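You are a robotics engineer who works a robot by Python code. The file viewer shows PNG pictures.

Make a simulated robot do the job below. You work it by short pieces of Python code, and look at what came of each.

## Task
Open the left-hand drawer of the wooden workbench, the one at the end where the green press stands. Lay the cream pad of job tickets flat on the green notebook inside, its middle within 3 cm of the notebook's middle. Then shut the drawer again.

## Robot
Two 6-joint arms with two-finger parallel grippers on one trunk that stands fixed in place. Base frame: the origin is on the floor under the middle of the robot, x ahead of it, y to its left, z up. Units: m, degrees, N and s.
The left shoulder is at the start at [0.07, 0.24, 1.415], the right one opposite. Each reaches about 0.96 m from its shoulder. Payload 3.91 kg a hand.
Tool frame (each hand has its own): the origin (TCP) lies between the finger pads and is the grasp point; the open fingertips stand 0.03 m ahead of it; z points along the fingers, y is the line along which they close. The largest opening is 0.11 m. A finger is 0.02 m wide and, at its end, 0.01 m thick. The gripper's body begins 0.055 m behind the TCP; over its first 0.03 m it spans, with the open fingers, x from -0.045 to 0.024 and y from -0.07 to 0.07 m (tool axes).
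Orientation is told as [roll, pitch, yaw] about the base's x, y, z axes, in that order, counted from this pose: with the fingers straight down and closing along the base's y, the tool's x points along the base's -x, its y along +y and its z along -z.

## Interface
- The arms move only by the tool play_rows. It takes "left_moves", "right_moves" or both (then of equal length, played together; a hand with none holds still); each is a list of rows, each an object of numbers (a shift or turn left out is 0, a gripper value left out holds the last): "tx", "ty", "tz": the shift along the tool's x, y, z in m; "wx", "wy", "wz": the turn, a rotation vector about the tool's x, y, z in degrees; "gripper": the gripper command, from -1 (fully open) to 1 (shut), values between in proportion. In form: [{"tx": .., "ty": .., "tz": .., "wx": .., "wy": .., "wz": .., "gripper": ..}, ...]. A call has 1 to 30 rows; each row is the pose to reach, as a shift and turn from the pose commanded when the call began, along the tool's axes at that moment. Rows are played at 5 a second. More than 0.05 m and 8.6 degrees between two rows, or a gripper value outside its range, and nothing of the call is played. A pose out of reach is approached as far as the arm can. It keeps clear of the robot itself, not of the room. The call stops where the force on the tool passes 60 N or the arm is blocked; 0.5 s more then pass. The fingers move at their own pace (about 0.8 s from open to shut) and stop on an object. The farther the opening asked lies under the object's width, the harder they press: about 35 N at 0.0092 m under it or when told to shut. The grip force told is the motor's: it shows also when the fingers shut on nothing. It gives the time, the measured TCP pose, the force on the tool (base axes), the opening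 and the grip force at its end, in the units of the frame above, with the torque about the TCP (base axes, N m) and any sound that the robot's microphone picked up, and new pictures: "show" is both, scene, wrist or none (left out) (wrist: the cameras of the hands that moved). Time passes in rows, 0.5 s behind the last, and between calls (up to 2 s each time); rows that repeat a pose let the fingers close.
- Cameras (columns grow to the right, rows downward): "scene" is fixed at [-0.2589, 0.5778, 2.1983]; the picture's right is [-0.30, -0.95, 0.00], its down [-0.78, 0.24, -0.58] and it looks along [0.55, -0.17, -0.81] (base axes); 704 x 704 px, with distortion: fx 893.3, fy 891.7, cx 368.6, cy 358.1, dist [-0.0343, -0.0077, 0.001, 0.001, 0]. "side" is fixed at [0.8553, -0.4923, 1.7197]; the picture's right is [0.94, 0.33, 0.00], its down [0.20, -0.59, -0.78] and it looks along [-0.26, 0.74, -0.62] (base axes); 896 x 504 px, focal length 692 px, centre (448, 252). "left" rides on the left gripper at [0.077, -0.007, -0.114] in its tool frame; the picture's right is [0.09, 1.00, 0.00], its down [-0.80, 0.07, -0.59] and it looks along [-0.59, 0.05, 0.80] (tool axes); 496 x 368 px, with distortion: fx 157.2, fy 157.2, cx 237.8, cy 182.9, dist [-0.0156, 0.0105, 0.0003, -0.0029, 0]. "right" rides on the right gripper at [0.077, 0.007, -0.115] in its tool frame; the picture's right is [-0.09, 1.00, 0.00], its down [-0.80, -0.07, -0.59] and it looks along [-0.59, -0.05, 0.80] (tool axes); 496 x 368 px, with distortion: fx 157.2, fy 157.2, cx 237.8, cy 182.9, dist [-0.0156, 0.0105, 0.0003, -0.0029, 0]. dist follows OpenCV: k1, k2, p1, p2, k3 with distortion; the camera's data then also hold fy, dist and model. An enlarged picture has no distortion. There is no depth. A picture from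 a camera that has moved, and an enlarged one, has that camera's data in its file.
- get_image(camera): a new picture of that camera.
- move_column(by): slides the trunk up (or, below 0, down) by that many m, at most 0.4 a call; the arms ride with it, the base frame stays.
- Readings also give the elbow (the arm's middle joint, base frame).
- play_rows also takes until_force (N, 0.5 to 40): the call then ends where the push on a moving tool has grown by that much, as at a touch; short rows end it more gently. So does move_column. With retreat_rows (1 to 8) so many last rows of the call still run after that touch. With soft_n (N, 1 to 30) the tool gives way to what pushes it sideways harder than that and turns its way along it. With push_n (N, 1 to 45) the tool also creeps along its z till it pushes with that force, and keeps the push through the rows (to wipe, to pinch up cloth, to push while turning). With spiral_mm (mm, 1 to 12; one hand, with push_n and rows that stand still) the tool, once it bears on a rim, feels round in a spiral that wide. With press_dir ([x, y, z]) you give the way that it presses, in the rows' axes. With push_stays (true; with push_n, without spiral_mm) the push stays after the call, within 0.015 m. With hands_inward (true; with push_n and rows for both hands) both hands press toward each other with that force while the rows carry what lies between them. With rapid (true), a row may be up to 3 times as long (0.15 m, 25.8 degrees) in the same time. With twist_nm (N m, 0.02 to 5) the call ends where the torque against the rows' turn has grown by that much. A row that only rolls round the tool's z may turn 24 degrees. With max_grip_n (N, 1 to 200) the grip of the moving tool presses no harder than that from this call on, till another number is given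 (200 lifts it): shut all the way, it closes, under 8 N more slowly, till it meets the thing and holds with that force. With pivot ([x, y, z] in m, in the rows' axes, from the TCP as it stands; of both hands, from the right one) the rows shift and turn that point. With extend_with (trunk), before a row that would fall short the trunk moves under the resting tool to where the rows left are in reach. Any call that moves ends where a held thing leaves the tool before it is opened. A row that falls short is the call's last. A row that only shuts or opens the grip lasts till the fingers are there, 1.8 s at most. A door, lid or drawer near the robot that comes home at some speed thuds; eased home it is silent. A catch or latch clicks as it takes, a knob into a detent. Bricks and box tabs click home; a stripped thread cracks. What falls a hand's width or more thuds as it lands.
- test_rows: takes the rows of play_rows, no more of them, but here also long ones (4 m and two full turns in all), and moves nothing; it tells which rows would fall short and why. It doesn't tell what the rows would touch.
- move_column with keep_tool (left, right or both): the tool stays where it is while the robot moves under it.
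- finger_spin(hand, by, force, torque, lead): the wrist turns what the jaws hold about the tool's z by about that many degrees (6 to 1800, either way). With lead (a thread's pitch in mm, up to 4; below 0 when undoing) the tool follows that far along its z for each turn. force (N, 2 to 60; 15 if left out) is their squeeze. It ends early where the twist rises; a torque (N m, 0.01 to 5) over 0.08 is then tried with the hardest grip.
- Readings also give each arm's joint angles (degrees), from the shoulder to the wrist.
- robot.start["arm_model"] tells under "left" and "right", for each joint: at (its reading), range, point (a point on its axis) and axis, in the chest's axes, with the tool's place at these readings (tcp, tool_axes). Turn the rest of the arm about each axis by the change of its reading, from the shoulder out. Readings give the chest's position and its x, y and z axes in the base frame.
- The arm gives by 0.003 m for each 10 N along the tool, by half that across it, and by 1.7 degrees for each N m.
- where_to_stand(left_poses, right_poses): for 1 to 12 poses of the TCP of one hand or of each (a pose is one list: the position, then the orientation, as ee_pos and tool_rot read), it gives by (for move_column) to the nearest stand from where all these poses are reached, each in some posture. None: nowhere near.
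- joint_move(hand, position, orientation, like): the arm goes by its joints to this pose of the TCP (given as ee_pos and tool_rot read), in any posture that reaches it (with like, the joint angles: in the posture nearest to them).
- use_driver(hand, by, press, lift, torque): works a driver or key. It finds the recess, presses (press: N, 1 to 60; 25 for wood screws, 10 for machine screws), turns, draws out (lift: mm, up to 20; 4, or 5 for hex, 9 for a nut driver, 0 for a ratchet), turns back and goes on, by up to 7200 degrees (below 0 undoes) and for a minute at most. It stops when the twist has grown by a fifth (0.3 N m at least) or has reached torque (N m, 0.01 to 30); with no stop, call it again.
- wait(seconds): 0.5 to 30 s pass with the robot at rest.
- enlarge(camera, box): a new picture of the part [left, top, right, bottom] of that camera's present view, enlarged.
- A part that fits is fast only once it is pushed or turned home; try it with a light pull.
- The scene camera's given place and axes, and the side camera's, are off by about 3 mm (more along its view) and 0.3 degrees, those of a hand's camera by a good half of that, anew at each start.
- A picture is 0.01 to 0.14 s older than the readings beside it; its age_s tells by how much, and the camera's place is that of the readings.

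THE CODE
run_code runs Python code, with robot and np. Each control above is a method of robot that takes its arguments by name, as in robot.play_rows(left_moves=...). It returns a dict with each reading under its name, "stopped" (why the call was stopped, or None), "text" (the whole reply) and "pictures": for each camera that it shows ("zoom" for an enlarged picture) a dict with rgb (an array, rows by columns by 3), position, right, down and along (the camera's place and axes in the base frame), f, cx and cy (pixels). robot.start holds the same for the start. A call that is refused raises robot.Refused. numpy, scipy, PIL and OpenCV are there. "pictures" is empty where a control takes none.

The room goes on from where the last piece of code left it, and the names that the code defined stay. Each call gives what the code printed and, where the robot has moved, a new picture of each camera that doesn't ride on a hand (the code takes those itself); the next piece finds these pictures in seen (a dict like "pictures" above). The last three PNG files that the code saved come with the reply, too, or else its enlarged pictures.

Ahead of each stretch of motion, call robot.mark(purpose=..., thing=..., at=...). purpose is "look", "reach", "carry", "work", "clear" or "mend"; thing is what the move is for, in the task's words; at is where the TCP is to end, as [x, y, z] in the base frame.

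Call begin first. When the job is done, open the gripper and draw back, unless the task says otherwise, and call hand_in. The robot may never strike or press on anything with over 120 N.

Request:
begin()

```text
The code runs in /workdir/runs/start0.
t: 0.0
left_ee_pos: [0.4612, 0.5155, 1.1495]
left_tool_rot: [0.0, 0.0, -0.1]
left_ft_force: [0.3, 0.0, 0.3]
left_wrist_torque: [-0.01, -0.01, 0.04]
left_width: 0.1103
left_grasp_force: 0.1
left_joint angles: [-32.3, 117.8, 0.0, 109.4, 104.5, -50.4, 22.4]
left_elbow: [0.1903, 0.6032, 1.5652]
right_ee_pos: [0.725, -0.24, 1.1027]
right_tool_rot: [-0.1, -0.2, 0.1]
right_ft_force: [-0.2, -0.1, 0.5]
right_wrist_torque: [0.02, 0.02, 0.05]
right_width: 0.11
right_grasp_force: 0.0
right_joint angles: [48.0, 0.1, 0.0, 67.8, 0.1, -115.6, 0.0]
right_elbow: [0.3857, -0.2396, 1.158]
trunk travel left (down, up): [-0.91, 0.03]
chest position: [0.0048, 0.002, 1.4154]
chest axes: [[1.0, 0.0, -0.0032], [0.0, 1.0, -0.0014], [0.0032, 0.0014, 1.0]]
at 0 s; pictures: scene, side
```

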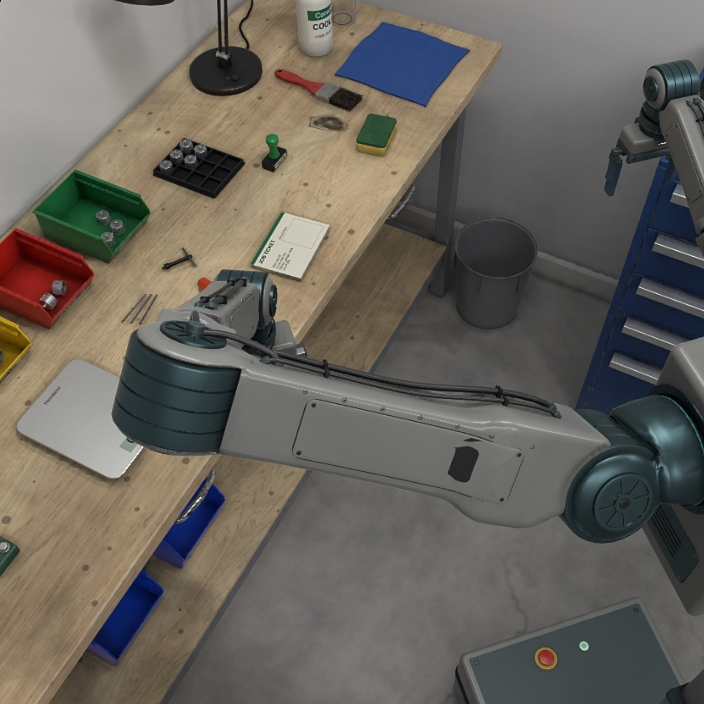

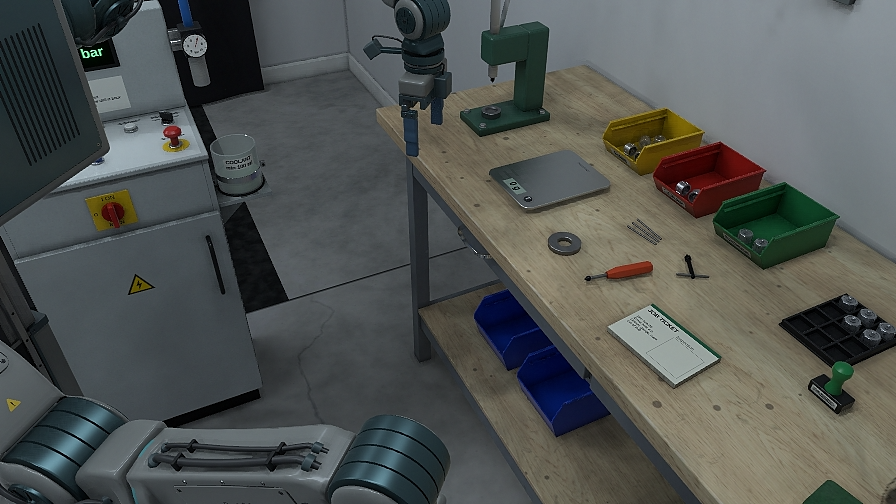

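```python
import json
s=robot.start
for k,v in s.items():
    if k not in('pictures','text'): print(k, v)
for c,p in s['pictures'].items():
    print(c,{k:v for k,v in p.items() if k!='rgb'})
from PIL import Image
r=robot.get_image(camera='left')
print(r['text'])
p=r['pictures']['left']; print({k:v for k,v in p.items() if k!='rgb'})
Image.fromarray(p['rgb']).resize((992,736),Image.LANCZOS).save('l.png')
r=robot.get_image(camera='right')
p=r['pictures']['right']; print({k:v for k,v in p.items() if k!='rgb'})
Image.fromarray(p['rgb']).resize((992,736),Image.LANCZOS).save('r.png')
```

```text
stopped None
t 0.0
left_ee_pos [0.4612, 0.5155, 1.1495]
left_tool_rot [0.0, 0.0, -0.1]
left_ft_force [0.3, 0.0, 0.3]
left_wrist_torque [-0.01, -0.01, 0.04]
left_width 0.1103
left_grasp_force 0.1
left_joint angles [-32.3, 117.8, 0.0, 109.4, 104.5, -50.4, 22.4]
left_elbow [0.1903, 0.6032, 1.5652]
right_ee_pos [0.725, -0.24, 1.1027]
right_tool_rot [-0.1, -0.2, 0.1]
right_ft_force [-0.2, -0.1, 0.5]
right_wrist_torque [0.02, 0.02, 0.05]
right_width 0.11
right_grasp_force 0.0
right_joint angles [48.0, 0.1, 0.0, 67.8, 0.1, -115.6, 0.0]
right_elbow [0.3857, -0.2396, 1.158]
trunk travel left (down, up) [-0.91, 0.03]
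chest position [0.0048, 0.002, 1.4154]
chest axes [[1.0, 0.0, -0.0032], [0.0, 1.0, -0.0014], [0.0032, 0.0014, 1.0]]
arm_model {'left': {'at': [-32.31, 117.84, 0.0, 109.35, 104.52, -50.42, 22.39], 'range': [[-66.0, 170.0], [-23.0, 147.0], [0.0, 0.0], [2.0, 144.0], [-164.0, 164.0], [-115.0, 115.0], [-172.0, 172.0]], 'point': [[0.0654, 0.1638, 0.0011], [0.0654, 0.238, 0.0012], [0.096, 0.3467, 0.05], [0.1842, 0.6004, 0.1533], [0.277, 0.5834, 0.0843], [0.4525, 0.5119, -0.0707], [0.4529, 0.512, -0.1257]], 'axis': [[0.0, -1.0, -0.0014], [0.8469, 0.0007, -0.5317], [0.0, 0.0, 0.0], [-0.4701, 0.4681, -0.7482], [-0.7168, 0.2922, 0.6332], [-0.3807, -0.9247, -0.0043], [-0.0064, -0.002, 1.0]], 'slides': [False, False, False, False, False, False, False], 'tcp': [0.4537, 0.5122, -0.2607], 'tool_axes': [[-1.0, -0.0001, -0.0064], [-0.0001, 1.0, 0.002], [0.0064, 0.002, -1.0]]}, 'right': {'at': [48.01, 0.05, 0.0, 67.84, 0.07, -115.59, 0.02], 'range': [[-66.0, 170.0], [-23.0, 147.0], [0.0, 0.0], [2.0, 144.0], [-164.0, 164.0], [-115.0, 115.0], [-172.0, 172.0]], 'point': [[0.0654, -0.1678, 0.0007], [0.0654, -0.242, 0.0006], [0.1571, -0.242, -0.0814], [0.3844, -0.242, -0.2578], [0.4966, -0.2421, -0.2253], [0.7166, -0.2423, -0.1178], [0.717, -0.2422, -0.1728]], 'axis': [[0.0, -1.0, -0.0014], [-0.6666, 0.001, -0.7454], [0.0, 0.0, 0.0], [-0.0007, -1.0, -0.0008], [0.8986, -0.0009, 0.4388], [-0.0002, -1.0, -0.0018], [0.0077, 0.0018, -1.0]], 'slides': [False, False, False, False, False, False, False], 'tcp': [0.7181, -0.2419, -0.3078], 'tool_axes': [[-1.0, 0.0006, -0.0077], [0.0006, 1.0, 0.0018], [0.0077, 0.0018, -1.0]]}}
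scene {'position': array([-0.2589,  0.5778,  2.1983]), 'right': array([-0.2988, -0.9543,  0.    ]), 'down': array([-0.7771,  0.2433, -0.5804]), 'along': array([ 0.5539, -0.1734, -0.8143]), 'f': 893.3, 'cx': 368.6, 'cy': 358.1, 'fy': 891.7, 'dist': array([-0.0343, -0.0077,  0.001 ,  0.001 ,  0.    ]), 'model': 'radial', 'age_s': 0.06}
right {'position': array([ 0.649 , -0.2315,  1.2161]), 'right': array([8.790e-02, 9.962e-01, 2.000e-04]), 'down': array([ 0.8   , -0.0707,  0.5958]), 'along': array([ 0.5935, -0.0523, -0.8032]), 'f': 157.2, 'cx': 237.8, 'cy': 182.9, 'fy': 157.2, 'dist': array([-0.0156,  0.0105,  0.0003, -0.0029,  0.    ]), 'model': 'radial', 'age_s': 0.039}
left {'position': array([0.3831, 0.5085, 1.2637]), 'right': array([-0.0879,  0.9961, -0.0022]), 'down': array([0.8013, 0.072 , 0.5939]), 'along': array([ 0.5917,  0.0506, -0.8046]), 'f': 157.2, 'cx': 237.8, 'cy': 182.9, 'fy': 157.2, 'dist': array([-0.0156,  0.0105,  0.0003, -0.0029,  0.    ]), 'model': 'radial', 'age_s': 0.024}
side {'position': array([ 0.8553, -0.4923,  1.7197]), 'right': array([0.9445, 0.3286, 0.    ]), 'down': array([ 0.2037, -0.5853, -0.7848]), 'along': array([-0.2579,  0.7412, -0.6198]), 'f': 692.4, 'cx': 448.0, 'cy': 252.0, 'age_s': 0.065}
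taken
{'position': array([0.3831, 0.5085, 1.2637]), 'right': array([-0.0879,  0.9961, -0.0022]), 'down': array([0.8013, 0.072 , 0.5939]), 'along': array([ 0.5917,  0.0506, -0.8046]), 'f': 157.2, 'cx': 237.8, 'cy': 182.9, 'fy': 157.2, 'dist': array([-0.0156,  0.0105,  0.0003, -0.0029,  0.    ]), 'model': 'radial', 'age_s': 0.024}
{'position': array([ 0.649 , -0.2315,  1.2161]), 'right': array([8.790e-02, 9.962e-01, 2.000e-04]), 'down': array([ 0.8   , -0.0707,  0.5958]), 'along': array([ 0.5935, -0.0523, -0.8032]), 'f': 157.2, 'cx': 237.8, 'cy': 182.9, 'fy': 157.2, 'dist': array([-0.0156,  0.0105,  0.0003, -0.0029,  0.    ]), 'model': 'radial', 'age_s': 0.039}
at 0 s; pictures: l.png, r.png
```

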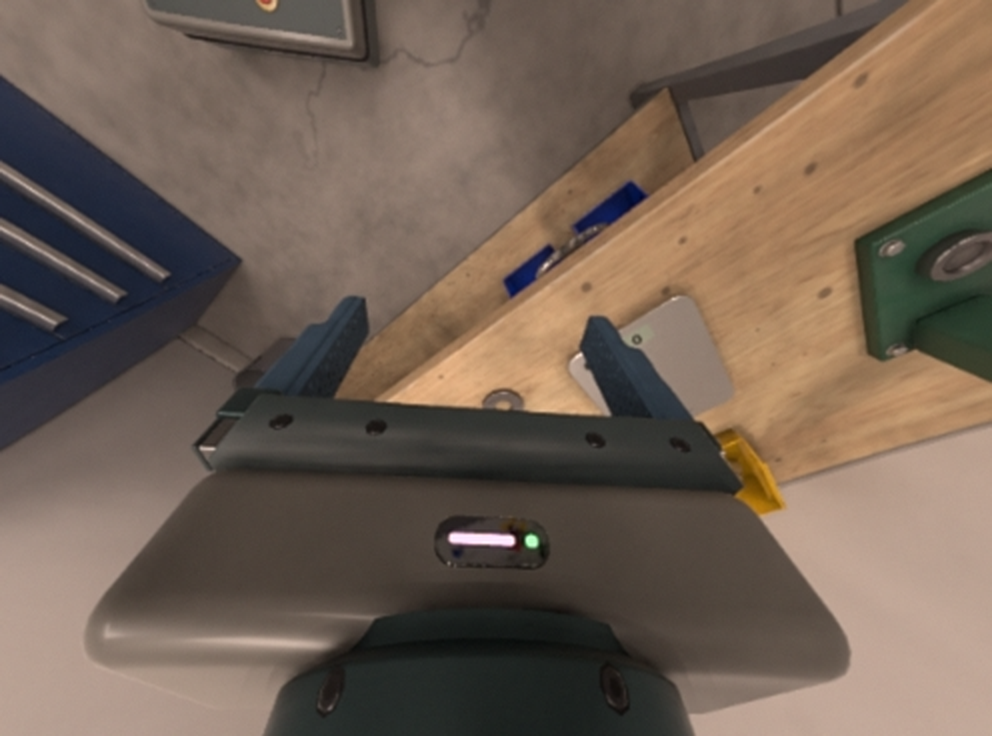

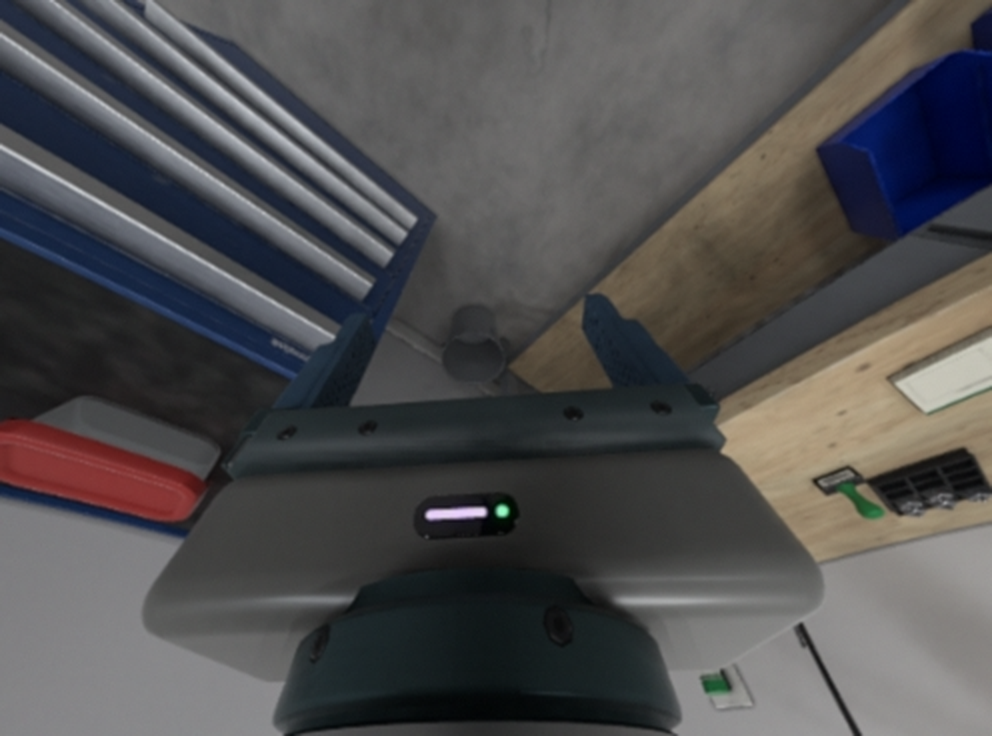

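```python
Z={}
def enl(name,cam,box):
    r=robot.enlarge(camera=cam,box=box)
    p=r['pictures']['zoom']; Z[name]=p
    print(name,p['rgb'].shape,{k:v for k,v in p.items() if k!='rgb'})
    Image.fromarray(p['rgb']).save(name+'.png')
    return p
enl('sc_pad','scene',[230,185,350,305])
enl('si_pad','side',[590,285,740,405])
enl('si_h','side',[400,170,550,320])
```

```text
sc_pad (704, 704, 3) {'position': array([-0.2589,  0.5778,  2.1983]), 'right': array([-0.2988, -0.9543,  0.    ]), 'down': array([-0.7771,  0.2433, -0.5804]), 'along': array([ 0.5539, -0.1734, -0.8143]), 'f': 5210.6, 'cx': 811.8, 'cy': 1014.5, 'age_s': 0.06}
si_pad (504, 896, 3) {'position': array([ 0.8553, -0.4923,  1.7197]), 'right': array([0.9445, 0.3286, 0.    ]), 'down': array([ 0.2037, -0.5853, -0.7848]), 'along': array([-0.2579,  0.7412, -0.6198]), 'f': 2907.9, 'cx': -463.4, 'cy': -138.6, 'age_s': 0.065}
si_h (504, 896, 3) {'position': array([ 0.8553, -0.4923,  1.7197]), 'right': array([0.9445, 0.3286, 0.    ]), 'down': array([ 0.2037, -0.5853, -0.7848]), 'along': array([-0.2579,  0.7412, -0.6198]), 'f': 2326.3, 'cx': 357.3, 'cy': 275.5, 'age_s': 0.065}
at 0 s; pictures: sc_pad.png, si_pad.png, si_h.png
```

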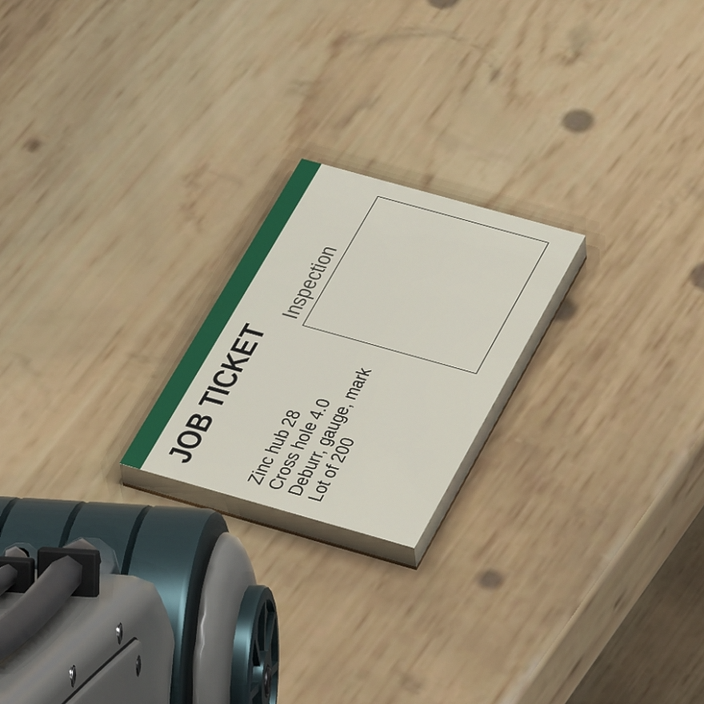

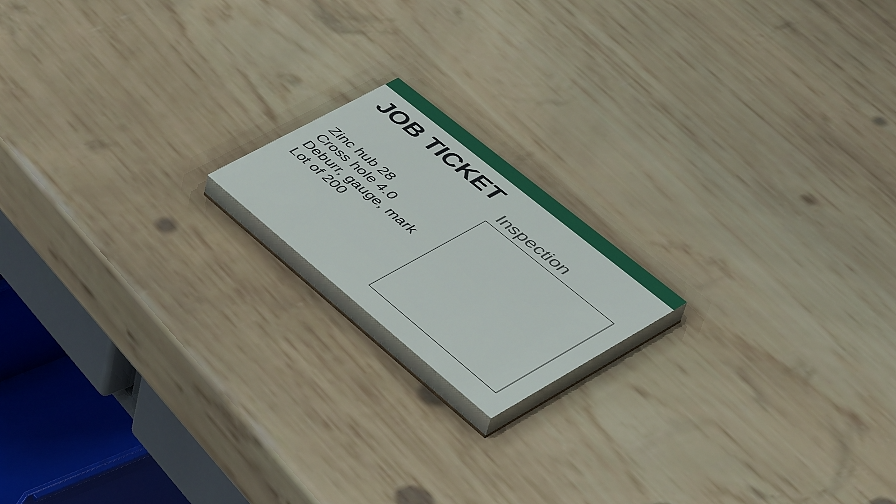

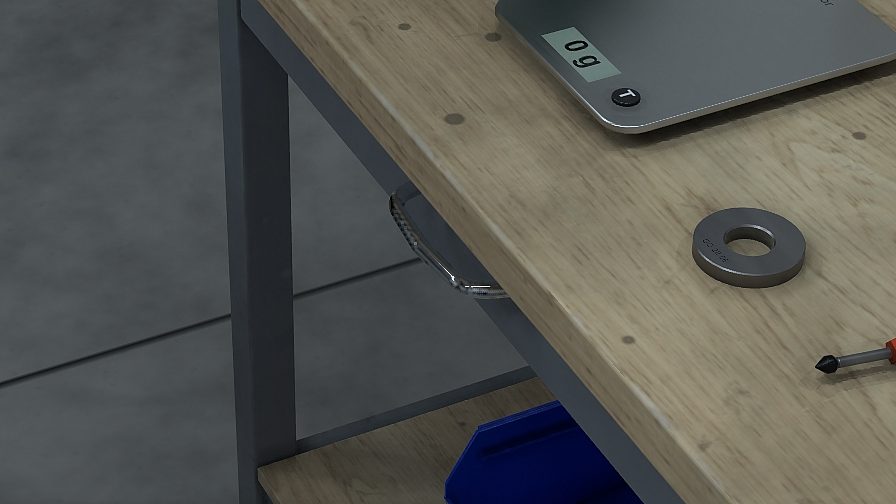

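```python
enl('sc_h','scene',[130,440,250,560])
enl('l_h','left',[240,80,340,160])
enl('si_front','side',[370,100,700,504])
```

```text
sc_h (704, 704, 3) {'position': array([-0.2589,  0.5778,  2.1983]), 'right': array([-0.2988, -0.9543,  0.    ]), 'down': array([-0.7771,  0.2433, -0.5804]), 'along': array([ 0.5539, -0.1734, -0.8143]), 'f': 5195.9, 'cx': 1394.5, 'cy': -477.3, 'age_s': 0.06}
l_h (369, 496, 3) {'position': array([0.3831, 0.5085, 1.2637]), 'right': array([-0.0879,  0.9961, -0.0022]), 'down': array([0.8013, 0.072 , 0.5939]), 'along': array([ 0.5917,  0.0506, -0.8046]), 'f': 715.1, 'cx': 7.2, 'cy': 472.8, 'age_s': 0.024}
si_front (504, 896, 3) {'position': array([ 0.8553, -0.4923,  1.7197]), 'right': array([0.9445, 0.3286, 0.    ]), 'down': array([ 0.2037, -0.5853, -0.7848]), 'along': array([-0.2579,  0.7412, -0.6198]), 'f': 863.7, 'cx': 339.5, 'cy': 189.6, 'age_s': 0.065}
at 0 s; pictures: sc_h.png, l_h.png, si_front.png
```

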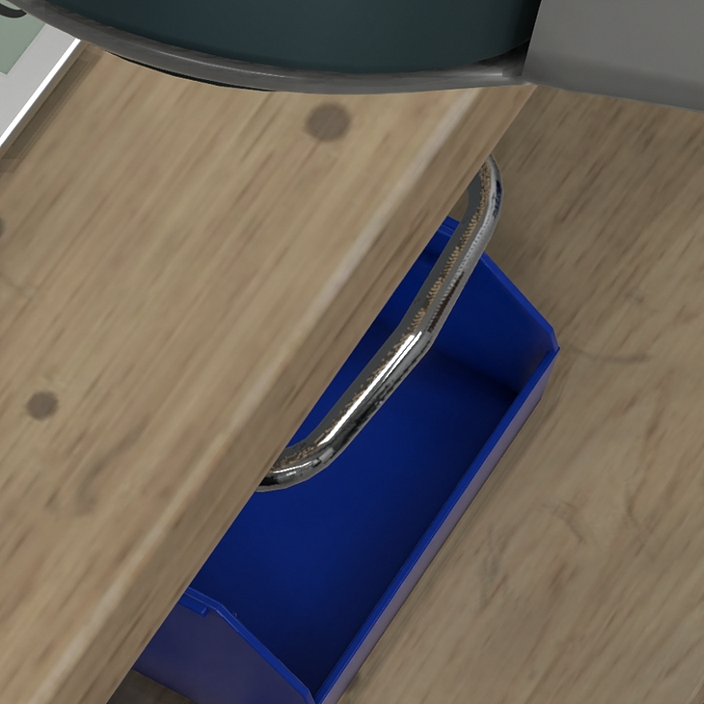

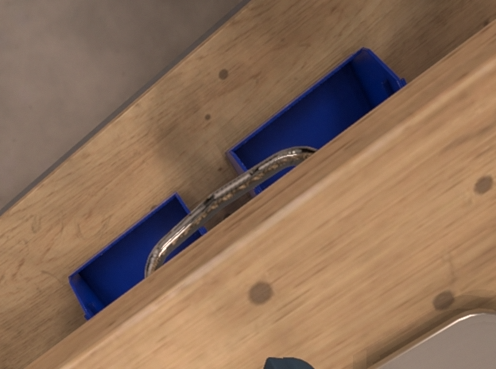

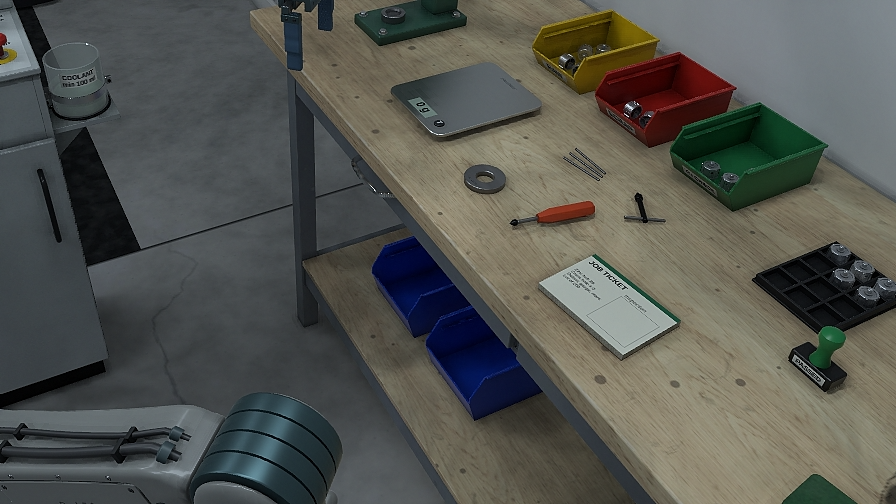

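```python
import cv2
from scipy.spatial.transform import Rotation as Rot
np.set_printoptions(precision=4,suppress=True,linewidth=150)
def ray(p,uv):
    u,v=uv
    if 'dist' in p and p['dist'] is not None:
        K=np.array([[p['f'],0,p['cx']],[0,p.get('fy',p['f']),p['cy']],[0,0,1.]])
        x,y=cv2.undistortPoints(np.array([[[u,v]]],float),K,np.array(p['dist'],float))[0,0]
    else:
        x,y=(u-p['cx'])/p['f'],(v-p['cy'])/p['f']
    d=x*np.array(p['right'])+y*np.array(p['down'])+np.array(p['along'])
    return np.array(p['position'],float),d/np.linalg.norm(d)
def tri(*obs):
    A=np.zeros((3,3));b=np.zeros(3);rs=[]
    for p,uv in obs:
        o,d=ray(p,uv);M=np.eye(3)-np.outer(d,d);A+=M;b+=M@o;rs.append((o,d))
    X=np.linalg.solve(A,b)
    return X,[round(float(np.linalg.norm(np.cross(X-o,d))),4) for o,d in rs]
def onz(p,uv,z):
    o,d=ray(p,uv);return o+d*(z-o[2])/d[2]
def proj(p,X):
    X=np.array(X,float)-p['position']
    c=np.array([X@p['right'],X@p['down'],X@p['along']])
    x,y=c[0]/c[2],c[1]/c[2]
    if 'dist' in p and p['dist'] is not None:
        k1,k2,p1,p2,k3=p['dist'];r2=x*x+y*y;f=1+k1*r2+k2*r2*r2
        x,y=x*f+2*p1*x*y+p2*(r2+2*x*x),y*f+p1*(r2+2*y*y)+2*p2*x*y
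    return np.array([p['cx']+p['f']*x,p['cy']+p.get('fy',p['f'])*y])
sc=Z['sc_pad'];si=Z['si_pad']
C=[]
for a,b in [((121,464),(398,78)),((302,159),(686,303)),((585,235),(491,418)),((415,547),(209,175)),((416,568),(205,194)),((490,579),(165,225)),((378,197),(614,323)),((548,243),(496,392)),((476,373),(369,285)),((303,325),(486,221))]:
    X,e=tri((sc,a),(si,b));print(X,e);C.append(X)
C=np.array(C)
for i in range(4): print(np.linalg.norm(C[i]-C[(i+1)%4]), np.degrees(np.arctan2(*(C[(i+1)%4]-C[i])[[1,0]])))
print(C[:4].mean(0))
# knots
print('knot',tri((Z['sc_h'],(327,122)),(Z['si_h'],(628,340))))
print('knot',tri((Z['sc_h'],(327,122)),(Z['si_h'],(454,119))))
print('knot',tri((Z['sc_h'],(327,122)),(Z['si_h'],(454,119)),(Z['l_h'],(261,293))))
print('knot',tri((Z['sc_h'],(41,405)),(Z['si_h'],(404,27))))
```

```text
[0.8984 0.4543 0.9106] [0.0016, 0.0016]
[1.0149 0.3632 0.9107] [0.0008, 0.0008]
[0.9503 0.2805 0.9116] [0.0007, 0.0007]
[0.8342 0.3715 0.9113] [0.0015, 0.0015]
[0.8342 0.3717 0.9007] [0.0013, 0.0013]
[0.8223 0.3498 0.9006] [0.0011, 0.0011]
[0.9896 0.343  0.9111] [0.0011, 0.0011]
[0.9508 0.2935 0.9115] [0.001, 0.001]
[0.901  0.3324 0.9114] [0.001, 0.001]
[0.9398 0.382  0.911 ] [0.0012, 0.0012]
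0.1478899863174721 -38.01545030682253
0.10497236401582326 -127.9670954456239
0.1475873855148683 141.91784361195005
0.10479994099876173 52.1985884434237
[0.9244 0.3674 0.911 ]
knot (array([0.6283, 0.6691, 0.732 ]), [0.0127, 0.0127])
knot (array([0.518 , 0.6538, 0.8996]), [0.0023, 0.0023])
knot (array([0.5185, 0.6543, 0.9   ]), [0.0031, 0.0015, 0.0016])
knot (array([0.4549, 0.7451, 0.8991]), [0.0026, 0.0026])
at 0 s; pictures: none, as the robot has not moved
```

```python
S0=s['pictures']
# bench top edge (chamfer highlight)
for nm,p,pts in [('sc_h',Z['sc_h'],[(468,95),(330,285),(200,478),(55,690)]),('si_h',Z['si_h'],[(330,50),(440,175),(570,310),(740,490)]),('sc_pad',sc,[(700,450),(530,690)]),('si_pad',si,[(10,148),(180,340),(310,490)]),('l_h',Z['l_h'],[(100,345),(300,188),(490,55)])]:
    print(nm,[onz(p,q,0.899) for q in pts])
print('corner L',onz(S0['side'],(377,108),0.9),'corner R',onz(S0['scene'],(501,44),0.9))
enl('si_h2','side',[450,215,510,270])
enl('sc_h2','scene',[160,455,235,535])
enl('l_h2','left',[260,100,315,145])
```

```text
sc_h [array([0.5128, 0.6127, 0.899 ]), array([0.465 , 0.6613, 0.899 ]), array([0.4179, 0.7058, 0.899 ]), array([0.3687, 0.7529, 0.899 ])]
si_h [array([0.4195, 0.7063, 0.899 ]), array([0.5287, 0.5977, 0.899 ]), array([0.6363, 0.4988, 0.899 ]), array([0.756 , 0.3866, 0.899 ])]
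sc_pad [array([0.8555, 0.2678, 0.899 ]), array([0.7737, 0.3491, 0.899 ])]
si_pad [array([0.7563, 0.3753, 0.899 ]), array([0.8384, 0.294 , 0.899 ]), array([0.8941, 0.2376, 0.899 ])]
l_h [array([0.5581, 0.5754, 0.899 ]), array([0.4659, 0.6589, 0.899 ]), array([0.4034, 0.7239, 0.899 ])]
corner L [0.1424 0.9964 0.9   ] corner R [ 1.4153 -0.2792  0.9   ]
si_h2 (504, 896, 3) {'position': array([ 0.8553, -0.4923,  1.7197]), 'right': array([0.9445, 0.3286, 0.    ]), 'down': array([ 0.2037, -0.5853, -0.7848]), 'along': array([-0.2579,  0.7412, -0.6198]), 'f': 6344.6, 'cx': 154.8, 'cy': 339.1, 'age_s': 0.065}
sc_h2 (704, 704, 3) {'position': array([-0.2589,  0.5778,  2.1983]), 'right': array([-0.2988, -0.9543,  0.    ]), 'down': array([-0.7771,  0.2433, -0.5804]), 'along': array([ 0.5539, -0.1734, -0.8143]), 'f': 7799.4, 'cx': 1850.1, 'cy': -848.2, 'age_s': 0.06}
l_h2 (369, 496, 3) {'position': array([0.3831, 0.5085, 1.2637]), 'right': array([-0.0879,  0.9961, -0.0022]), 'down': array([0.8013, 0.072 , 0.5939]), 'along': array([ 0.5917,  0.0506, -0.8046]), 'f': 1269.6, 'cx': -157.3, 'cy': 675.3, 'age_s': 0.024}
at 0 s; pictures: si_h2.png, sc_h2.png, l_h2.png
```

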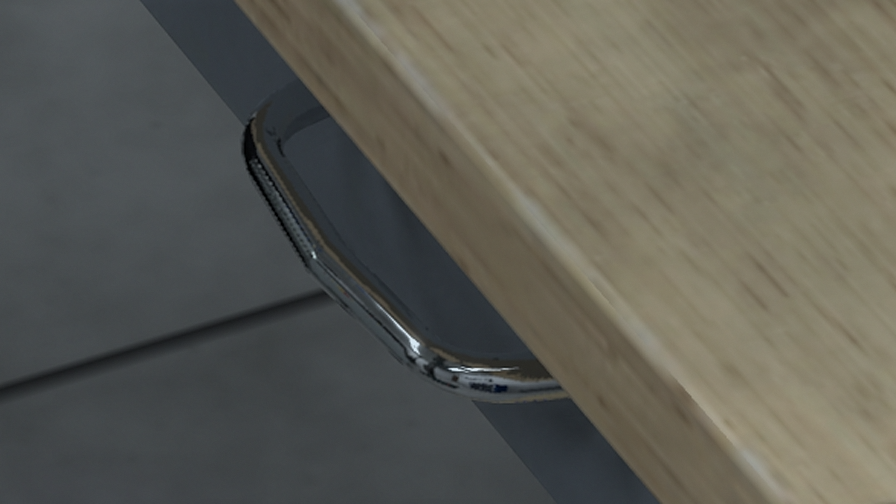

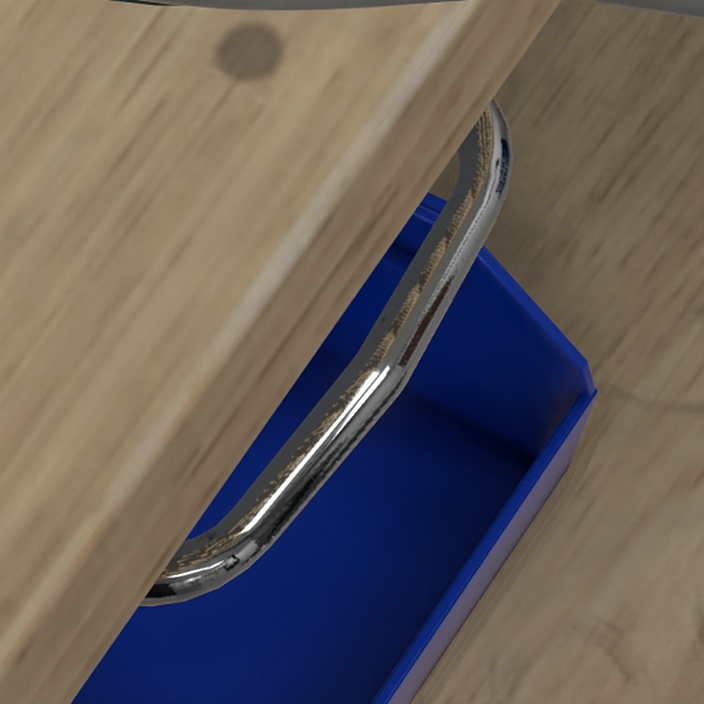

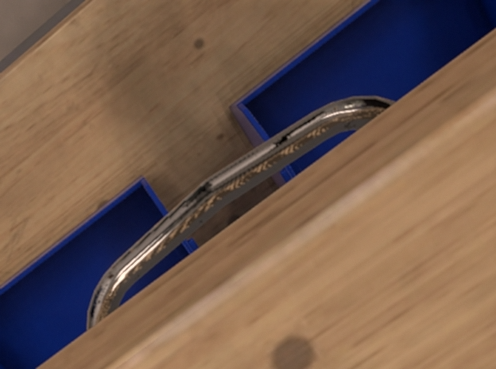

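```python
U=np.array([1,-1,0])/2**.5  # along bench to right
N=np.array([1,1,0])/2**.5   # into bench
def B(X): X=np.array(X); return np.array([X@U,X@N,X[2]])
def W(u,n,z): return u*U+n*N+np.array([0,0,z])
for a,b,c in [((318,258),(385,368),(213,193)),((267,145),(240,545),(335,115)),((425,355),(478,180),(115,283))]:
    X,e=tri((Z['si_h2'],a),(Z['sc_h2'],b),(Z['l_h2'],c));print(X,B(X),e)
    X,e=tri((Z['si_h2'],a),(Z['sc_h2'],b));print('  ',X,B(X),e)
print('edge n',1.125/2**.5)
print('pad',[B(c) for c in C[:4]])
def onn(p,uv,n):
    o,d=ray(p,uv);return o+d*(n-o@N)/(d@N)
for n in (0.795,):
    print('slab bottom',B(onn(Z['si_h2'],(400,195),n)),B(onn(Z['sc_h2'],(370,270),n)))
for n in (0.80,0.81,0.82,0.83,0.84):
    print(n,'front bottom',B(onn(Z['si_h2'],(140,0),n)),B(onn(Z['si_h2'],(555,504),n)),'R end',B(onn(si,(108,397),n)),'L end',B(onn(Z['si_h'],(243,20),n)))
r=robot.get_image(camera='right');enl('r_front','right',[330,70,496,230])
enl('si_l','side',[385,130,470,240])
enl('si_r','side',[540,320,640,420])
```

```text
[0.4989 0.6476 0.8009] [-0.1051  0.8107  0.8009] [0.0009, 0.0032, 0.0023]
   [0.4981 0.6466 0.8007] [-0.105   0.8095  0.8007] [0.002, 0.002]
[0.4713 0.6831 0.8008] [-0.1498  0.8163  0.8008] [0.0041, 0.0049, 0.001]
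   [0.4712 0.6826 0.8008] [-0.1495  0.8158  0.8008] [0.0045, 0.0045]
[0.534  0.6208 0.8008] [-0.0614  0.8166  0.8008] [0.0007, 0.0023, 0.0016]
   [0.5334 0.6203 0.8005] [-0.0615  0.8158  0.8005] [0.0015, 0.0015]
edge n 0.795495128834866
pad [array([0.314 , 0.9565, 0.9106]), array([0.4608, 0.9745, 0.9107]), array([0.4737, 0.8703, 0.9116]), array([0.3272, 0.8525, 0.9113])]
slab bottom [-0.0351  0.795   0.8729] [-0.1117  0.795   0.8641]
0.8 front bottom [-0.1785  0.8     0.833 ] [0.0307 0.8    0.8313] R end [0.3526 0.8    0.8341] L end [-0.3577  0.8     0.8335]
0.81 front bottom [-0.1993  0.81    0.8167] [0.0138 0.81   0.8149] R end [0.3415 0.81   0.8178] L end [-0.3818  0.81    0.8172]
0.82 front bottom [-0.2202  0.82    0.8003] [-0.0032  0.82    0.7986] R end [0.3305 0.82   0.8015] L end [-0.4059  0.82    0.8009]
0.83 front bottom [-0.241  0.83   0.784] [-0.0202  0.83    0.7822] R end [0.3194 0.83   0.7852] L end [-0.4301  0.83    0.7846]
0.84 front bottom [-0.2618  0.84    0.7677] [-0.0371  0.84    0.7659] R end [0.3084 0.84   0.7689] L end [-0.4542  0.84    0.7683]
r_front (369, 496, 3) {'position': array([ 0.649 , -0.2315,  1.2161]), 'right': array([0.0879, 0.9962, 0.0002]), 'down': array([ 0.8   , -0.0707,  0.5958]), 'along': array([ 0.5935, -0.0523, -0.8032]), 'f': 359.2, 'cx': -88.5, 'cy': 260.3, 'age_s': 0.039}
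si_l (504, 896, 3) {'position': array([ 0.8553, -0.4923,  1.7197]), 'right': array([0.9445, 0.3286, 0.    ]), 'down': array([ 0.2037, -0.5853, -0.7848]), 'along': array([-0.2579,  0.7412, -0.6198]), 'f': 3172.3, 'cx': 541.9, 'cy': 559.0, 'age_s': 0.065}
si_r (504, 896, 3) {'position': array([ 0.8553, -0.4923,  1.7197]), 'right': array([0.9445, 0.3286, 0.    ]), 'down': array([ 0.2037, -0.5853, -0.7848]), 'along': array([-0.2579,  0.7412, -0.6198]), 'f': 3489.5, 'cx': -267.7, 'cy': -342.7, 'age_s': 0.065}
at 0 s; pictures: r_front.png, si_l.png, si_r.png
```

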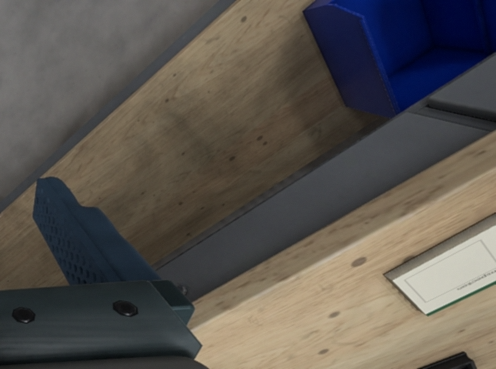

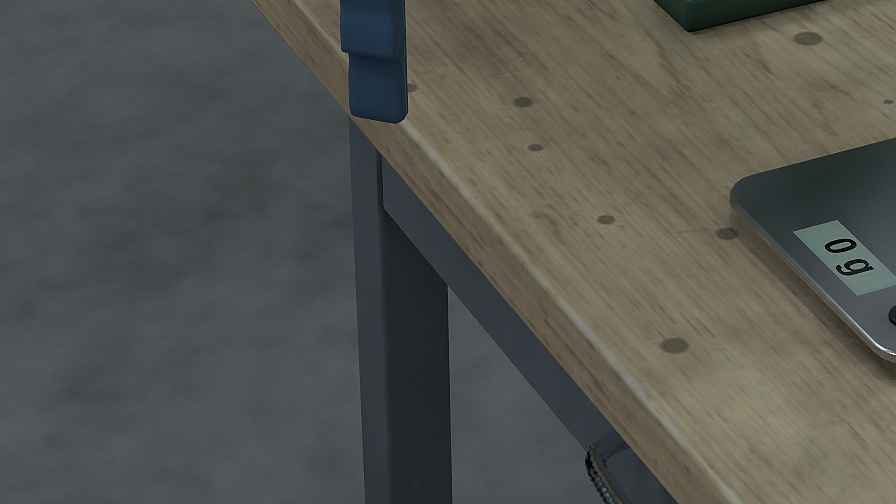

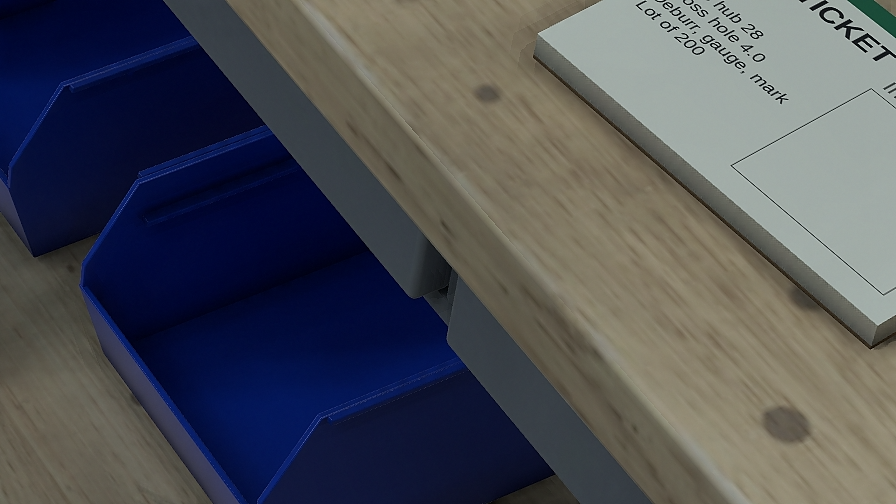

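```python
from scipy.optimize import least_squares
AM=s['arm_model']
CP=np.array(s['chest position']);CA=np.array(s['chest axes']).T
R0=np.diag([-1.,1,-1])
def rpy2R(r): return Rot.from_euler('xyz',r,degrees=True).as_matrix()@R0
def R2rpy(R): return Rot.from_matrix(R@R0.T).as_euler('xyz',degrees=True)
def fk(q,hand='left',dz=0,full=False):
    m=AM[hand];R=np.eye(3);t=np.zeros(3);pts=[]
    for i in range(7):
        p=np.array(m['point'][i]);pts.append(R@p+t)
        a=np.array(m['axis'][i])
        if np.linalg.norm(a)<.5: continue
        Ri=Rot.from_rotvec(a/np.linalg.norm(a)*np.radians(q[i]-m['at'][i])).as_matrix()
        t=t+R@(p-Ri@p);R=R@Ri
    P=CA@(R@np.array(m['tcp'])+t)+CP+[0,0,dz];RR=CA@R@np.array(m['tool_axes']).T
    if full: return P,RR,[CA@x+CP+[0,0,dz] for x in pts]
    return P,RR
IDX=[0,1,3,4,5,6]
def ik(P,R,q0,hand='left',dz=0):
    rg=np.array(AM[hand]['range'])[IDX]
    def f(x):
        q=np.zeros(7);q[IDX]=x
        p,r=fk(q,hand,dz)
        return np.r_[(p-P)*10,Rot.from_matrix(r@R.T).as_rotvec()]
    x0=np.clip(np.array(q0,float)[IDX],rg[:,0]+.01,rg[:,1]-.01)
    o=least_squares(f,x0,bounds=(rg[:,0],rg[:,1]),x_scale=50,max_nfev=60)
    q=np.zeros(7);q[IDX]=o.x
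    return q,np.linalg.norm(o.fun)
def allik(P,R,hand='left',dz=0,n=14):
    rg=np.array(AM[hand]['range']);rng=np.random.default_rng(0);out=[]
    for i in range(n):
        q,e=ik(P,R,rng.uniform(rg[:,0],rg[:,1]),hand,dz)
        if e<3e-3 and not any(np.abs(q-o).max()<3 for o in out): out.append(q)
    return out
q0=np.array(s['left_joint angles'])
print(fk(q0))
ZUP=np.array([0,0,1.])
def Rhandle(tilt,sign=1):
    t=np.radians(tilt);z=N*np.cos(t)-ZUP*np.sin(t);x=-U*sign;return np.c_[x,np.cross(z,x),z]
for dz in (0,-0.15,-0.3):
  for sign in (1,-1):
    for n in (0.80,0.50):
        sol=allik(W(-0.105,n,0.803),Rhandle(20,sign),dz=dz,n=8)
        print(dz,sign,n,[ (np.round(q).tolist(),B(fk(q,dz=dz,full=True)[2][3]).round(2).tolist()) for q in sol])
```

```text
(array([0.4575, 0.5135, 1.1524]), array([[-1.    ,  0.0002,  0.0034],
       [ 0.0002,  1.    , -0.0003],
       [-0.0034, -0.0003, -1.    ]]))
0 1 0.8 [([-4.0, 27.0, 0.0, 62.0, -67.0, -29.0, 22.0], [-0.26, 0.35, 1.05])]
0 1 0.5 [([-35.0, 9.0, 0.0, 94.0, -86.0, -42.0, 25.0], [-0.32, 0.11, 1.07])]
0 -1 0.8 [([-4.0, 27.0, 0.0, 62.0, -67.0, -29.0, -158.0], [-0.26, 0.35, 1.05])]
0 -1 0.5 [([-35.0, 9.0, 0.0, 94.0, -86.0, -42.0, -155.0], [-0.32, 0.11, 1.07])]
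-0.15 1 0.8 [([-14.0, 41.0, 0.0, 92.0, -33.0, -45.0, -3.0], [-0.35, 0.37, 0.96])]
-0.15 1 0.5 [([-44.0, 15.0, 0.0, 122.0, -63.0, -51.0, 1.0], [-0.38, 0.11, 0.97])]
-0.15 -1 0.8 []
-0.15 -1 0.5 [([-44.0, 15.0, 0.0, 122.0, 116.0, 51.0, 1.0], [-0.38, 0.11, 0.97])]
-0.3 1 0.8 [([-21.0, 65.0, 0.0, 111.0, -13.0, -62.0, 2.0], [-0.41, 0.45, 0.95])]
-0.3 1 0.5 []
-0.3 -1 0.8 []
-0.3 -1 0.5 []
at 0 s; pictures: none, as the robot has not moved
```

```python
sd=S0['side'];scn=S0['scene']
print('machine floor',onz(sd,(260,398),0),onz(sd,(170,430),0))
print('robot base', onz(scn,(462,660),0.3),onz(scn,(640,603),0.3), tri((scn,(462,660)),(S0['left'],(180,27))))
print('cab', tri((S0['right'],(217,108)),(S0['left'],(120,130))), onz(S0['right'],(217,108),0.1))
PC=C[:4].mean(0); a=np.radians(-38.0); PL=np.array([np.cos(a),np.sin(a),0]);PS=np.array([-np.sin(a),np.cos(a),0])
def Rpad(tilt,sign=1):
    t=np.radians(tilt);z=PL*np.sin(t)-ZUP*np.cos(t);y=PS*sign;return np.c_[np.cross(y,z),y,z]
for tilt in (30,40,50,60):
  for off in (0,0.02,0.04):
    for sign in (1,-1):
        R=Rpad(tilt,sign);tip=PC-PL*off;tip[2]=0.907
        P=tip-0.025*R[:,2];wr=P-0.19*R[:,2]
        w=robot.where_to_stand(left_poses=[list(map(float,np.r_[P,R2rpy(R)]))])
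        print(tilt,off,sign,P,round(np.linalg.norm(wr[:2]-[0.07,0.24]),3),round(wr[2],3),w['text'][:150].replace('\n',' '))
```

```text
machine floor [-0.177   0.6652  0.    ] [-0.3687  0.4681  0.    ]
robot base [0.2265 0.2197 0.3   ] [ 0.225  -0.1966  0.3   ] (array([0.2515, 0.2066, 0.1949]), [0.0067, 0.0067])
cab (array([ 0.8724, -0.3997, -0.0029]), [0.0003, 0.0003]) [ 0.8538 -0.3854  0.1   ]
30 0 1 [0.9146 0.3751 0.9287] 0.794 1.093 by: None
30 0 -1 [0.9146 0.3751 0.9287] 0.794 1.093 by: None
30 0.02 1 [0.8988 0.3874 0.9287] 0.782 1.093 by: None
30 0.02 -1 [0.8988 0.3874 0.9287] 0.782 1.093 by: None
30 0.04 1 [0.8831 0.3997 0.9287] 0.77 1.093 by: None
30 0.04 -1 [0.8831 0.3997 0.9287] 0.77 1.093 by: None
40 0 1 [0.9118 0.3772 0.9262] 0.775 1.072 by: None
40 0 -1 [0.9118 0.3772 0.9262] 0.775 1.072 by: None
40 0.02 1 [0.896  0.3896 0.9262] 0.764 1.072 by: None
40 0.02 -1 [0.896  0.3896 0.9262] 0.764 1.072 by: None
40 0.04 1 [0.8803 0.4019 0.9262] 0.752 1.072 by: None
40 0.04 -1 [0.8803 0.4019 0.9262] 0.752 1.072 by: None
50 0 1 [0.9094 0.3791 0.9231] 0.76 1.045 by: None
50 0 -1 [0.9094 0.3791 0.9231] 0.76 1.045 by: None
50 0.02 1 [0.8936 0.3915 0.9231] 0.749 1.045 by: None
50 0.02 -1 [0.8936 0.3915 0.9231] 0.749 1.045 by: None
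50 0.04 1 [0.8778 0.4038 0.9231] 0.738 1.045 by: None
50 0.04 -1 [0.8778 0.4038 0.9231] 0.738 1.045 by: None
60 0 1 [0.9074 0.3807 0.9195] 0.748 1.014 by: None
60 0 -1 [0.9074 0.3807 0.9195] 0.748 1.014 by: None
60 0.02 1 [0.8916 0.393  0.9195] 0.737 1.014 by: None
60 0.02 -1 [0.8916 0.393  0.9195] 0.737 1.014 by: None
60 0.04 1 [0.8759 0.4053 0.9195] 0.727 1.014 by: -0.4
60 0.04 -1 [0.8759 0.4053 0.9195] 0.727 1.014 by: -0.4
at 0 s; pictures: scene, side
```

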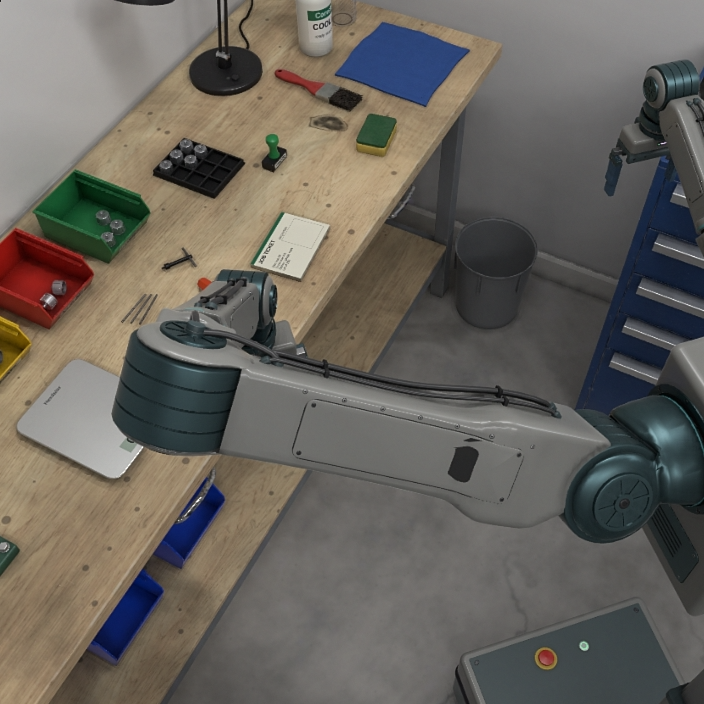

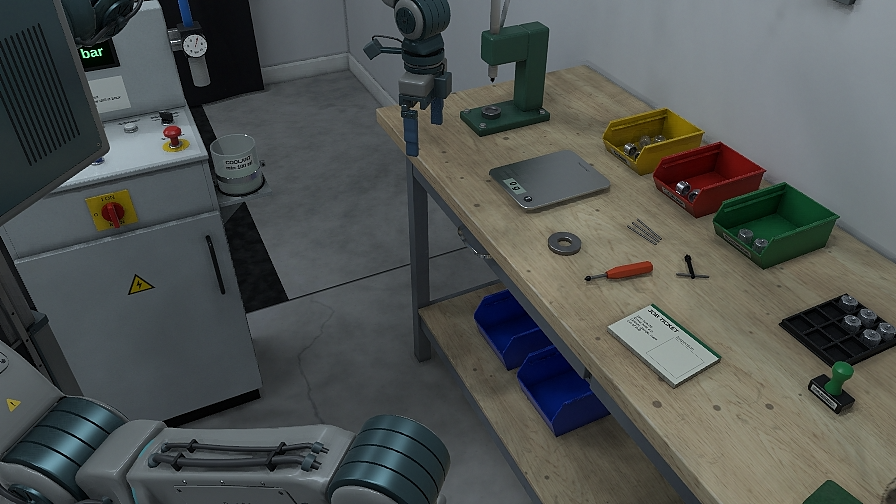

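```python
def row(P0,Ra,P,R,g=None):
    t=Ra.T@(np.array(P)-P0);w=np.degrees(Rot.from_matrix(Ra.T@R).as_rotvec())
    d=dict(tx=float(t[0]),ty=float(t[1]),tz=float(t[2]),wx=float(w[0]),wy=float(w[1]),wz=float(w[2]))
    if g is not None: d['gripper']=float(g)
    return d
P0=np.array(s['left_ee_pos']);RA=rpy2R(s['left_tool_rot'])
# probe: same xy as the pad grasp but at shoulder height (equivalent to a lowered trunk)
for tilt,off in [(30,0.04),(40,0.02),(40,0.04),(45,0.03),(50,0),(50,0.02),(50,0.04),(60,0),(60,0.02),(60,0.04)]:
    R=Rpad(tilt,1);tip=PC-PL*off;tip[2]=0.907
    P=tip-0.025*R[:,2];wr=P-0.19*R[:,2]
    P2=P+[0,0,1.415-wr[2]]
    t=robot.test_rows(left_moves=[row(P0,RA,P2,R)])
    print(tilt,off,round(np.linalg.norm(wr[:2]-[0.07,0.24]),3),t['text'][:400].replace('\n',' | '))
```

```text
30 0.04 0.77 left hand would fall short: row 1 (row 1: joint 2 at its end (1 is at the shoulder); short by 0.258 m and 28.0 degrees; another posture of the arm reaches the last pose; with extend_with the robot looks for a place from which the rows are in reach)
40 0.02 0.764 left hand would fall short: row 1 (row 1: joint 2, 4 at its end (1 is at the shoulder); short by 0.264 m and 31.0 degrees; another posture of the arm reaches the last pose; with extend_with the robot looks for a place from which the rows are in reach)
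40 0.04 0.752 left hand would fall short: row 1 (row 1: joint 2, 4 at its end (1 is at the shoulder); short by 0.247 m and 30.0 degrees; another posture of the arm reaches the last pose; with extend_with the robot looks for a place from which the rows are in reach)
45 0.03 0.75 left hand would fall short: row 1 (row 1: joint 2, 4 at its end (1 is at the shoulder); short by 0.259 m and 33.0 degrees; another posture of the arm reaches the last pose; with extend_with the robot looks for a place from which the rows are in reach)
50 0 0.76 left hand would fall short: row 1 (row 1: joint 4 at its end (1 is at the shoulder); short by 0.287 m and 36.0 degrees; another posture of the arm reaches the last pose; with extend_with the robot looks for a place from which the rows are in reach)
50 0.02 0.749 left hand would fall short: row 1 (row 1: joint 4 at its end (1 is at the shoulder); short by 0.27 m and 36.0 degrees; another posture of the arm reaches the last pose; with extend_with the robot looks for a place from which the rows are in reach)
50 0.04 0.738 left hand would fall short: row 1 (row 1: joint 4 at its end (1 is at the shoulder); short by 0.254 m and 35.0 degrees; another posture of the arm reaches the last pose; with extend_with the robot looks for a place from which the rows are in reach)
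60 0 0.748 left hand would fall short: row 1 (row 1: joint 4 at its end (1 is at the shoulder); short by 0.294 m and 41.0 degrees; another posture of the arm reaches the last pose; with extend_with the robot looks for a place from which the rows are in reach)
60 0.02 0.737 left hand would fall short: row 1 (row 1: joint 4 at its end (1 is at the shoulder); short by 0.277 m and 40.0 degrees; another posture of the arm reaches the last pose; with extend_with the robot looks for a place from which the rows are in reach)
60 0.04 0.727 left hand would fall short: row 1 (row 1: joint 4 at its end (1 is at the shoulder); short by 0.262 m and 40.0 degrees; another posture of the arm reaches the last pose; with extend_with the robot looks for a place from which the rows are in reach)
at 0 s; pictures: scene, side
```

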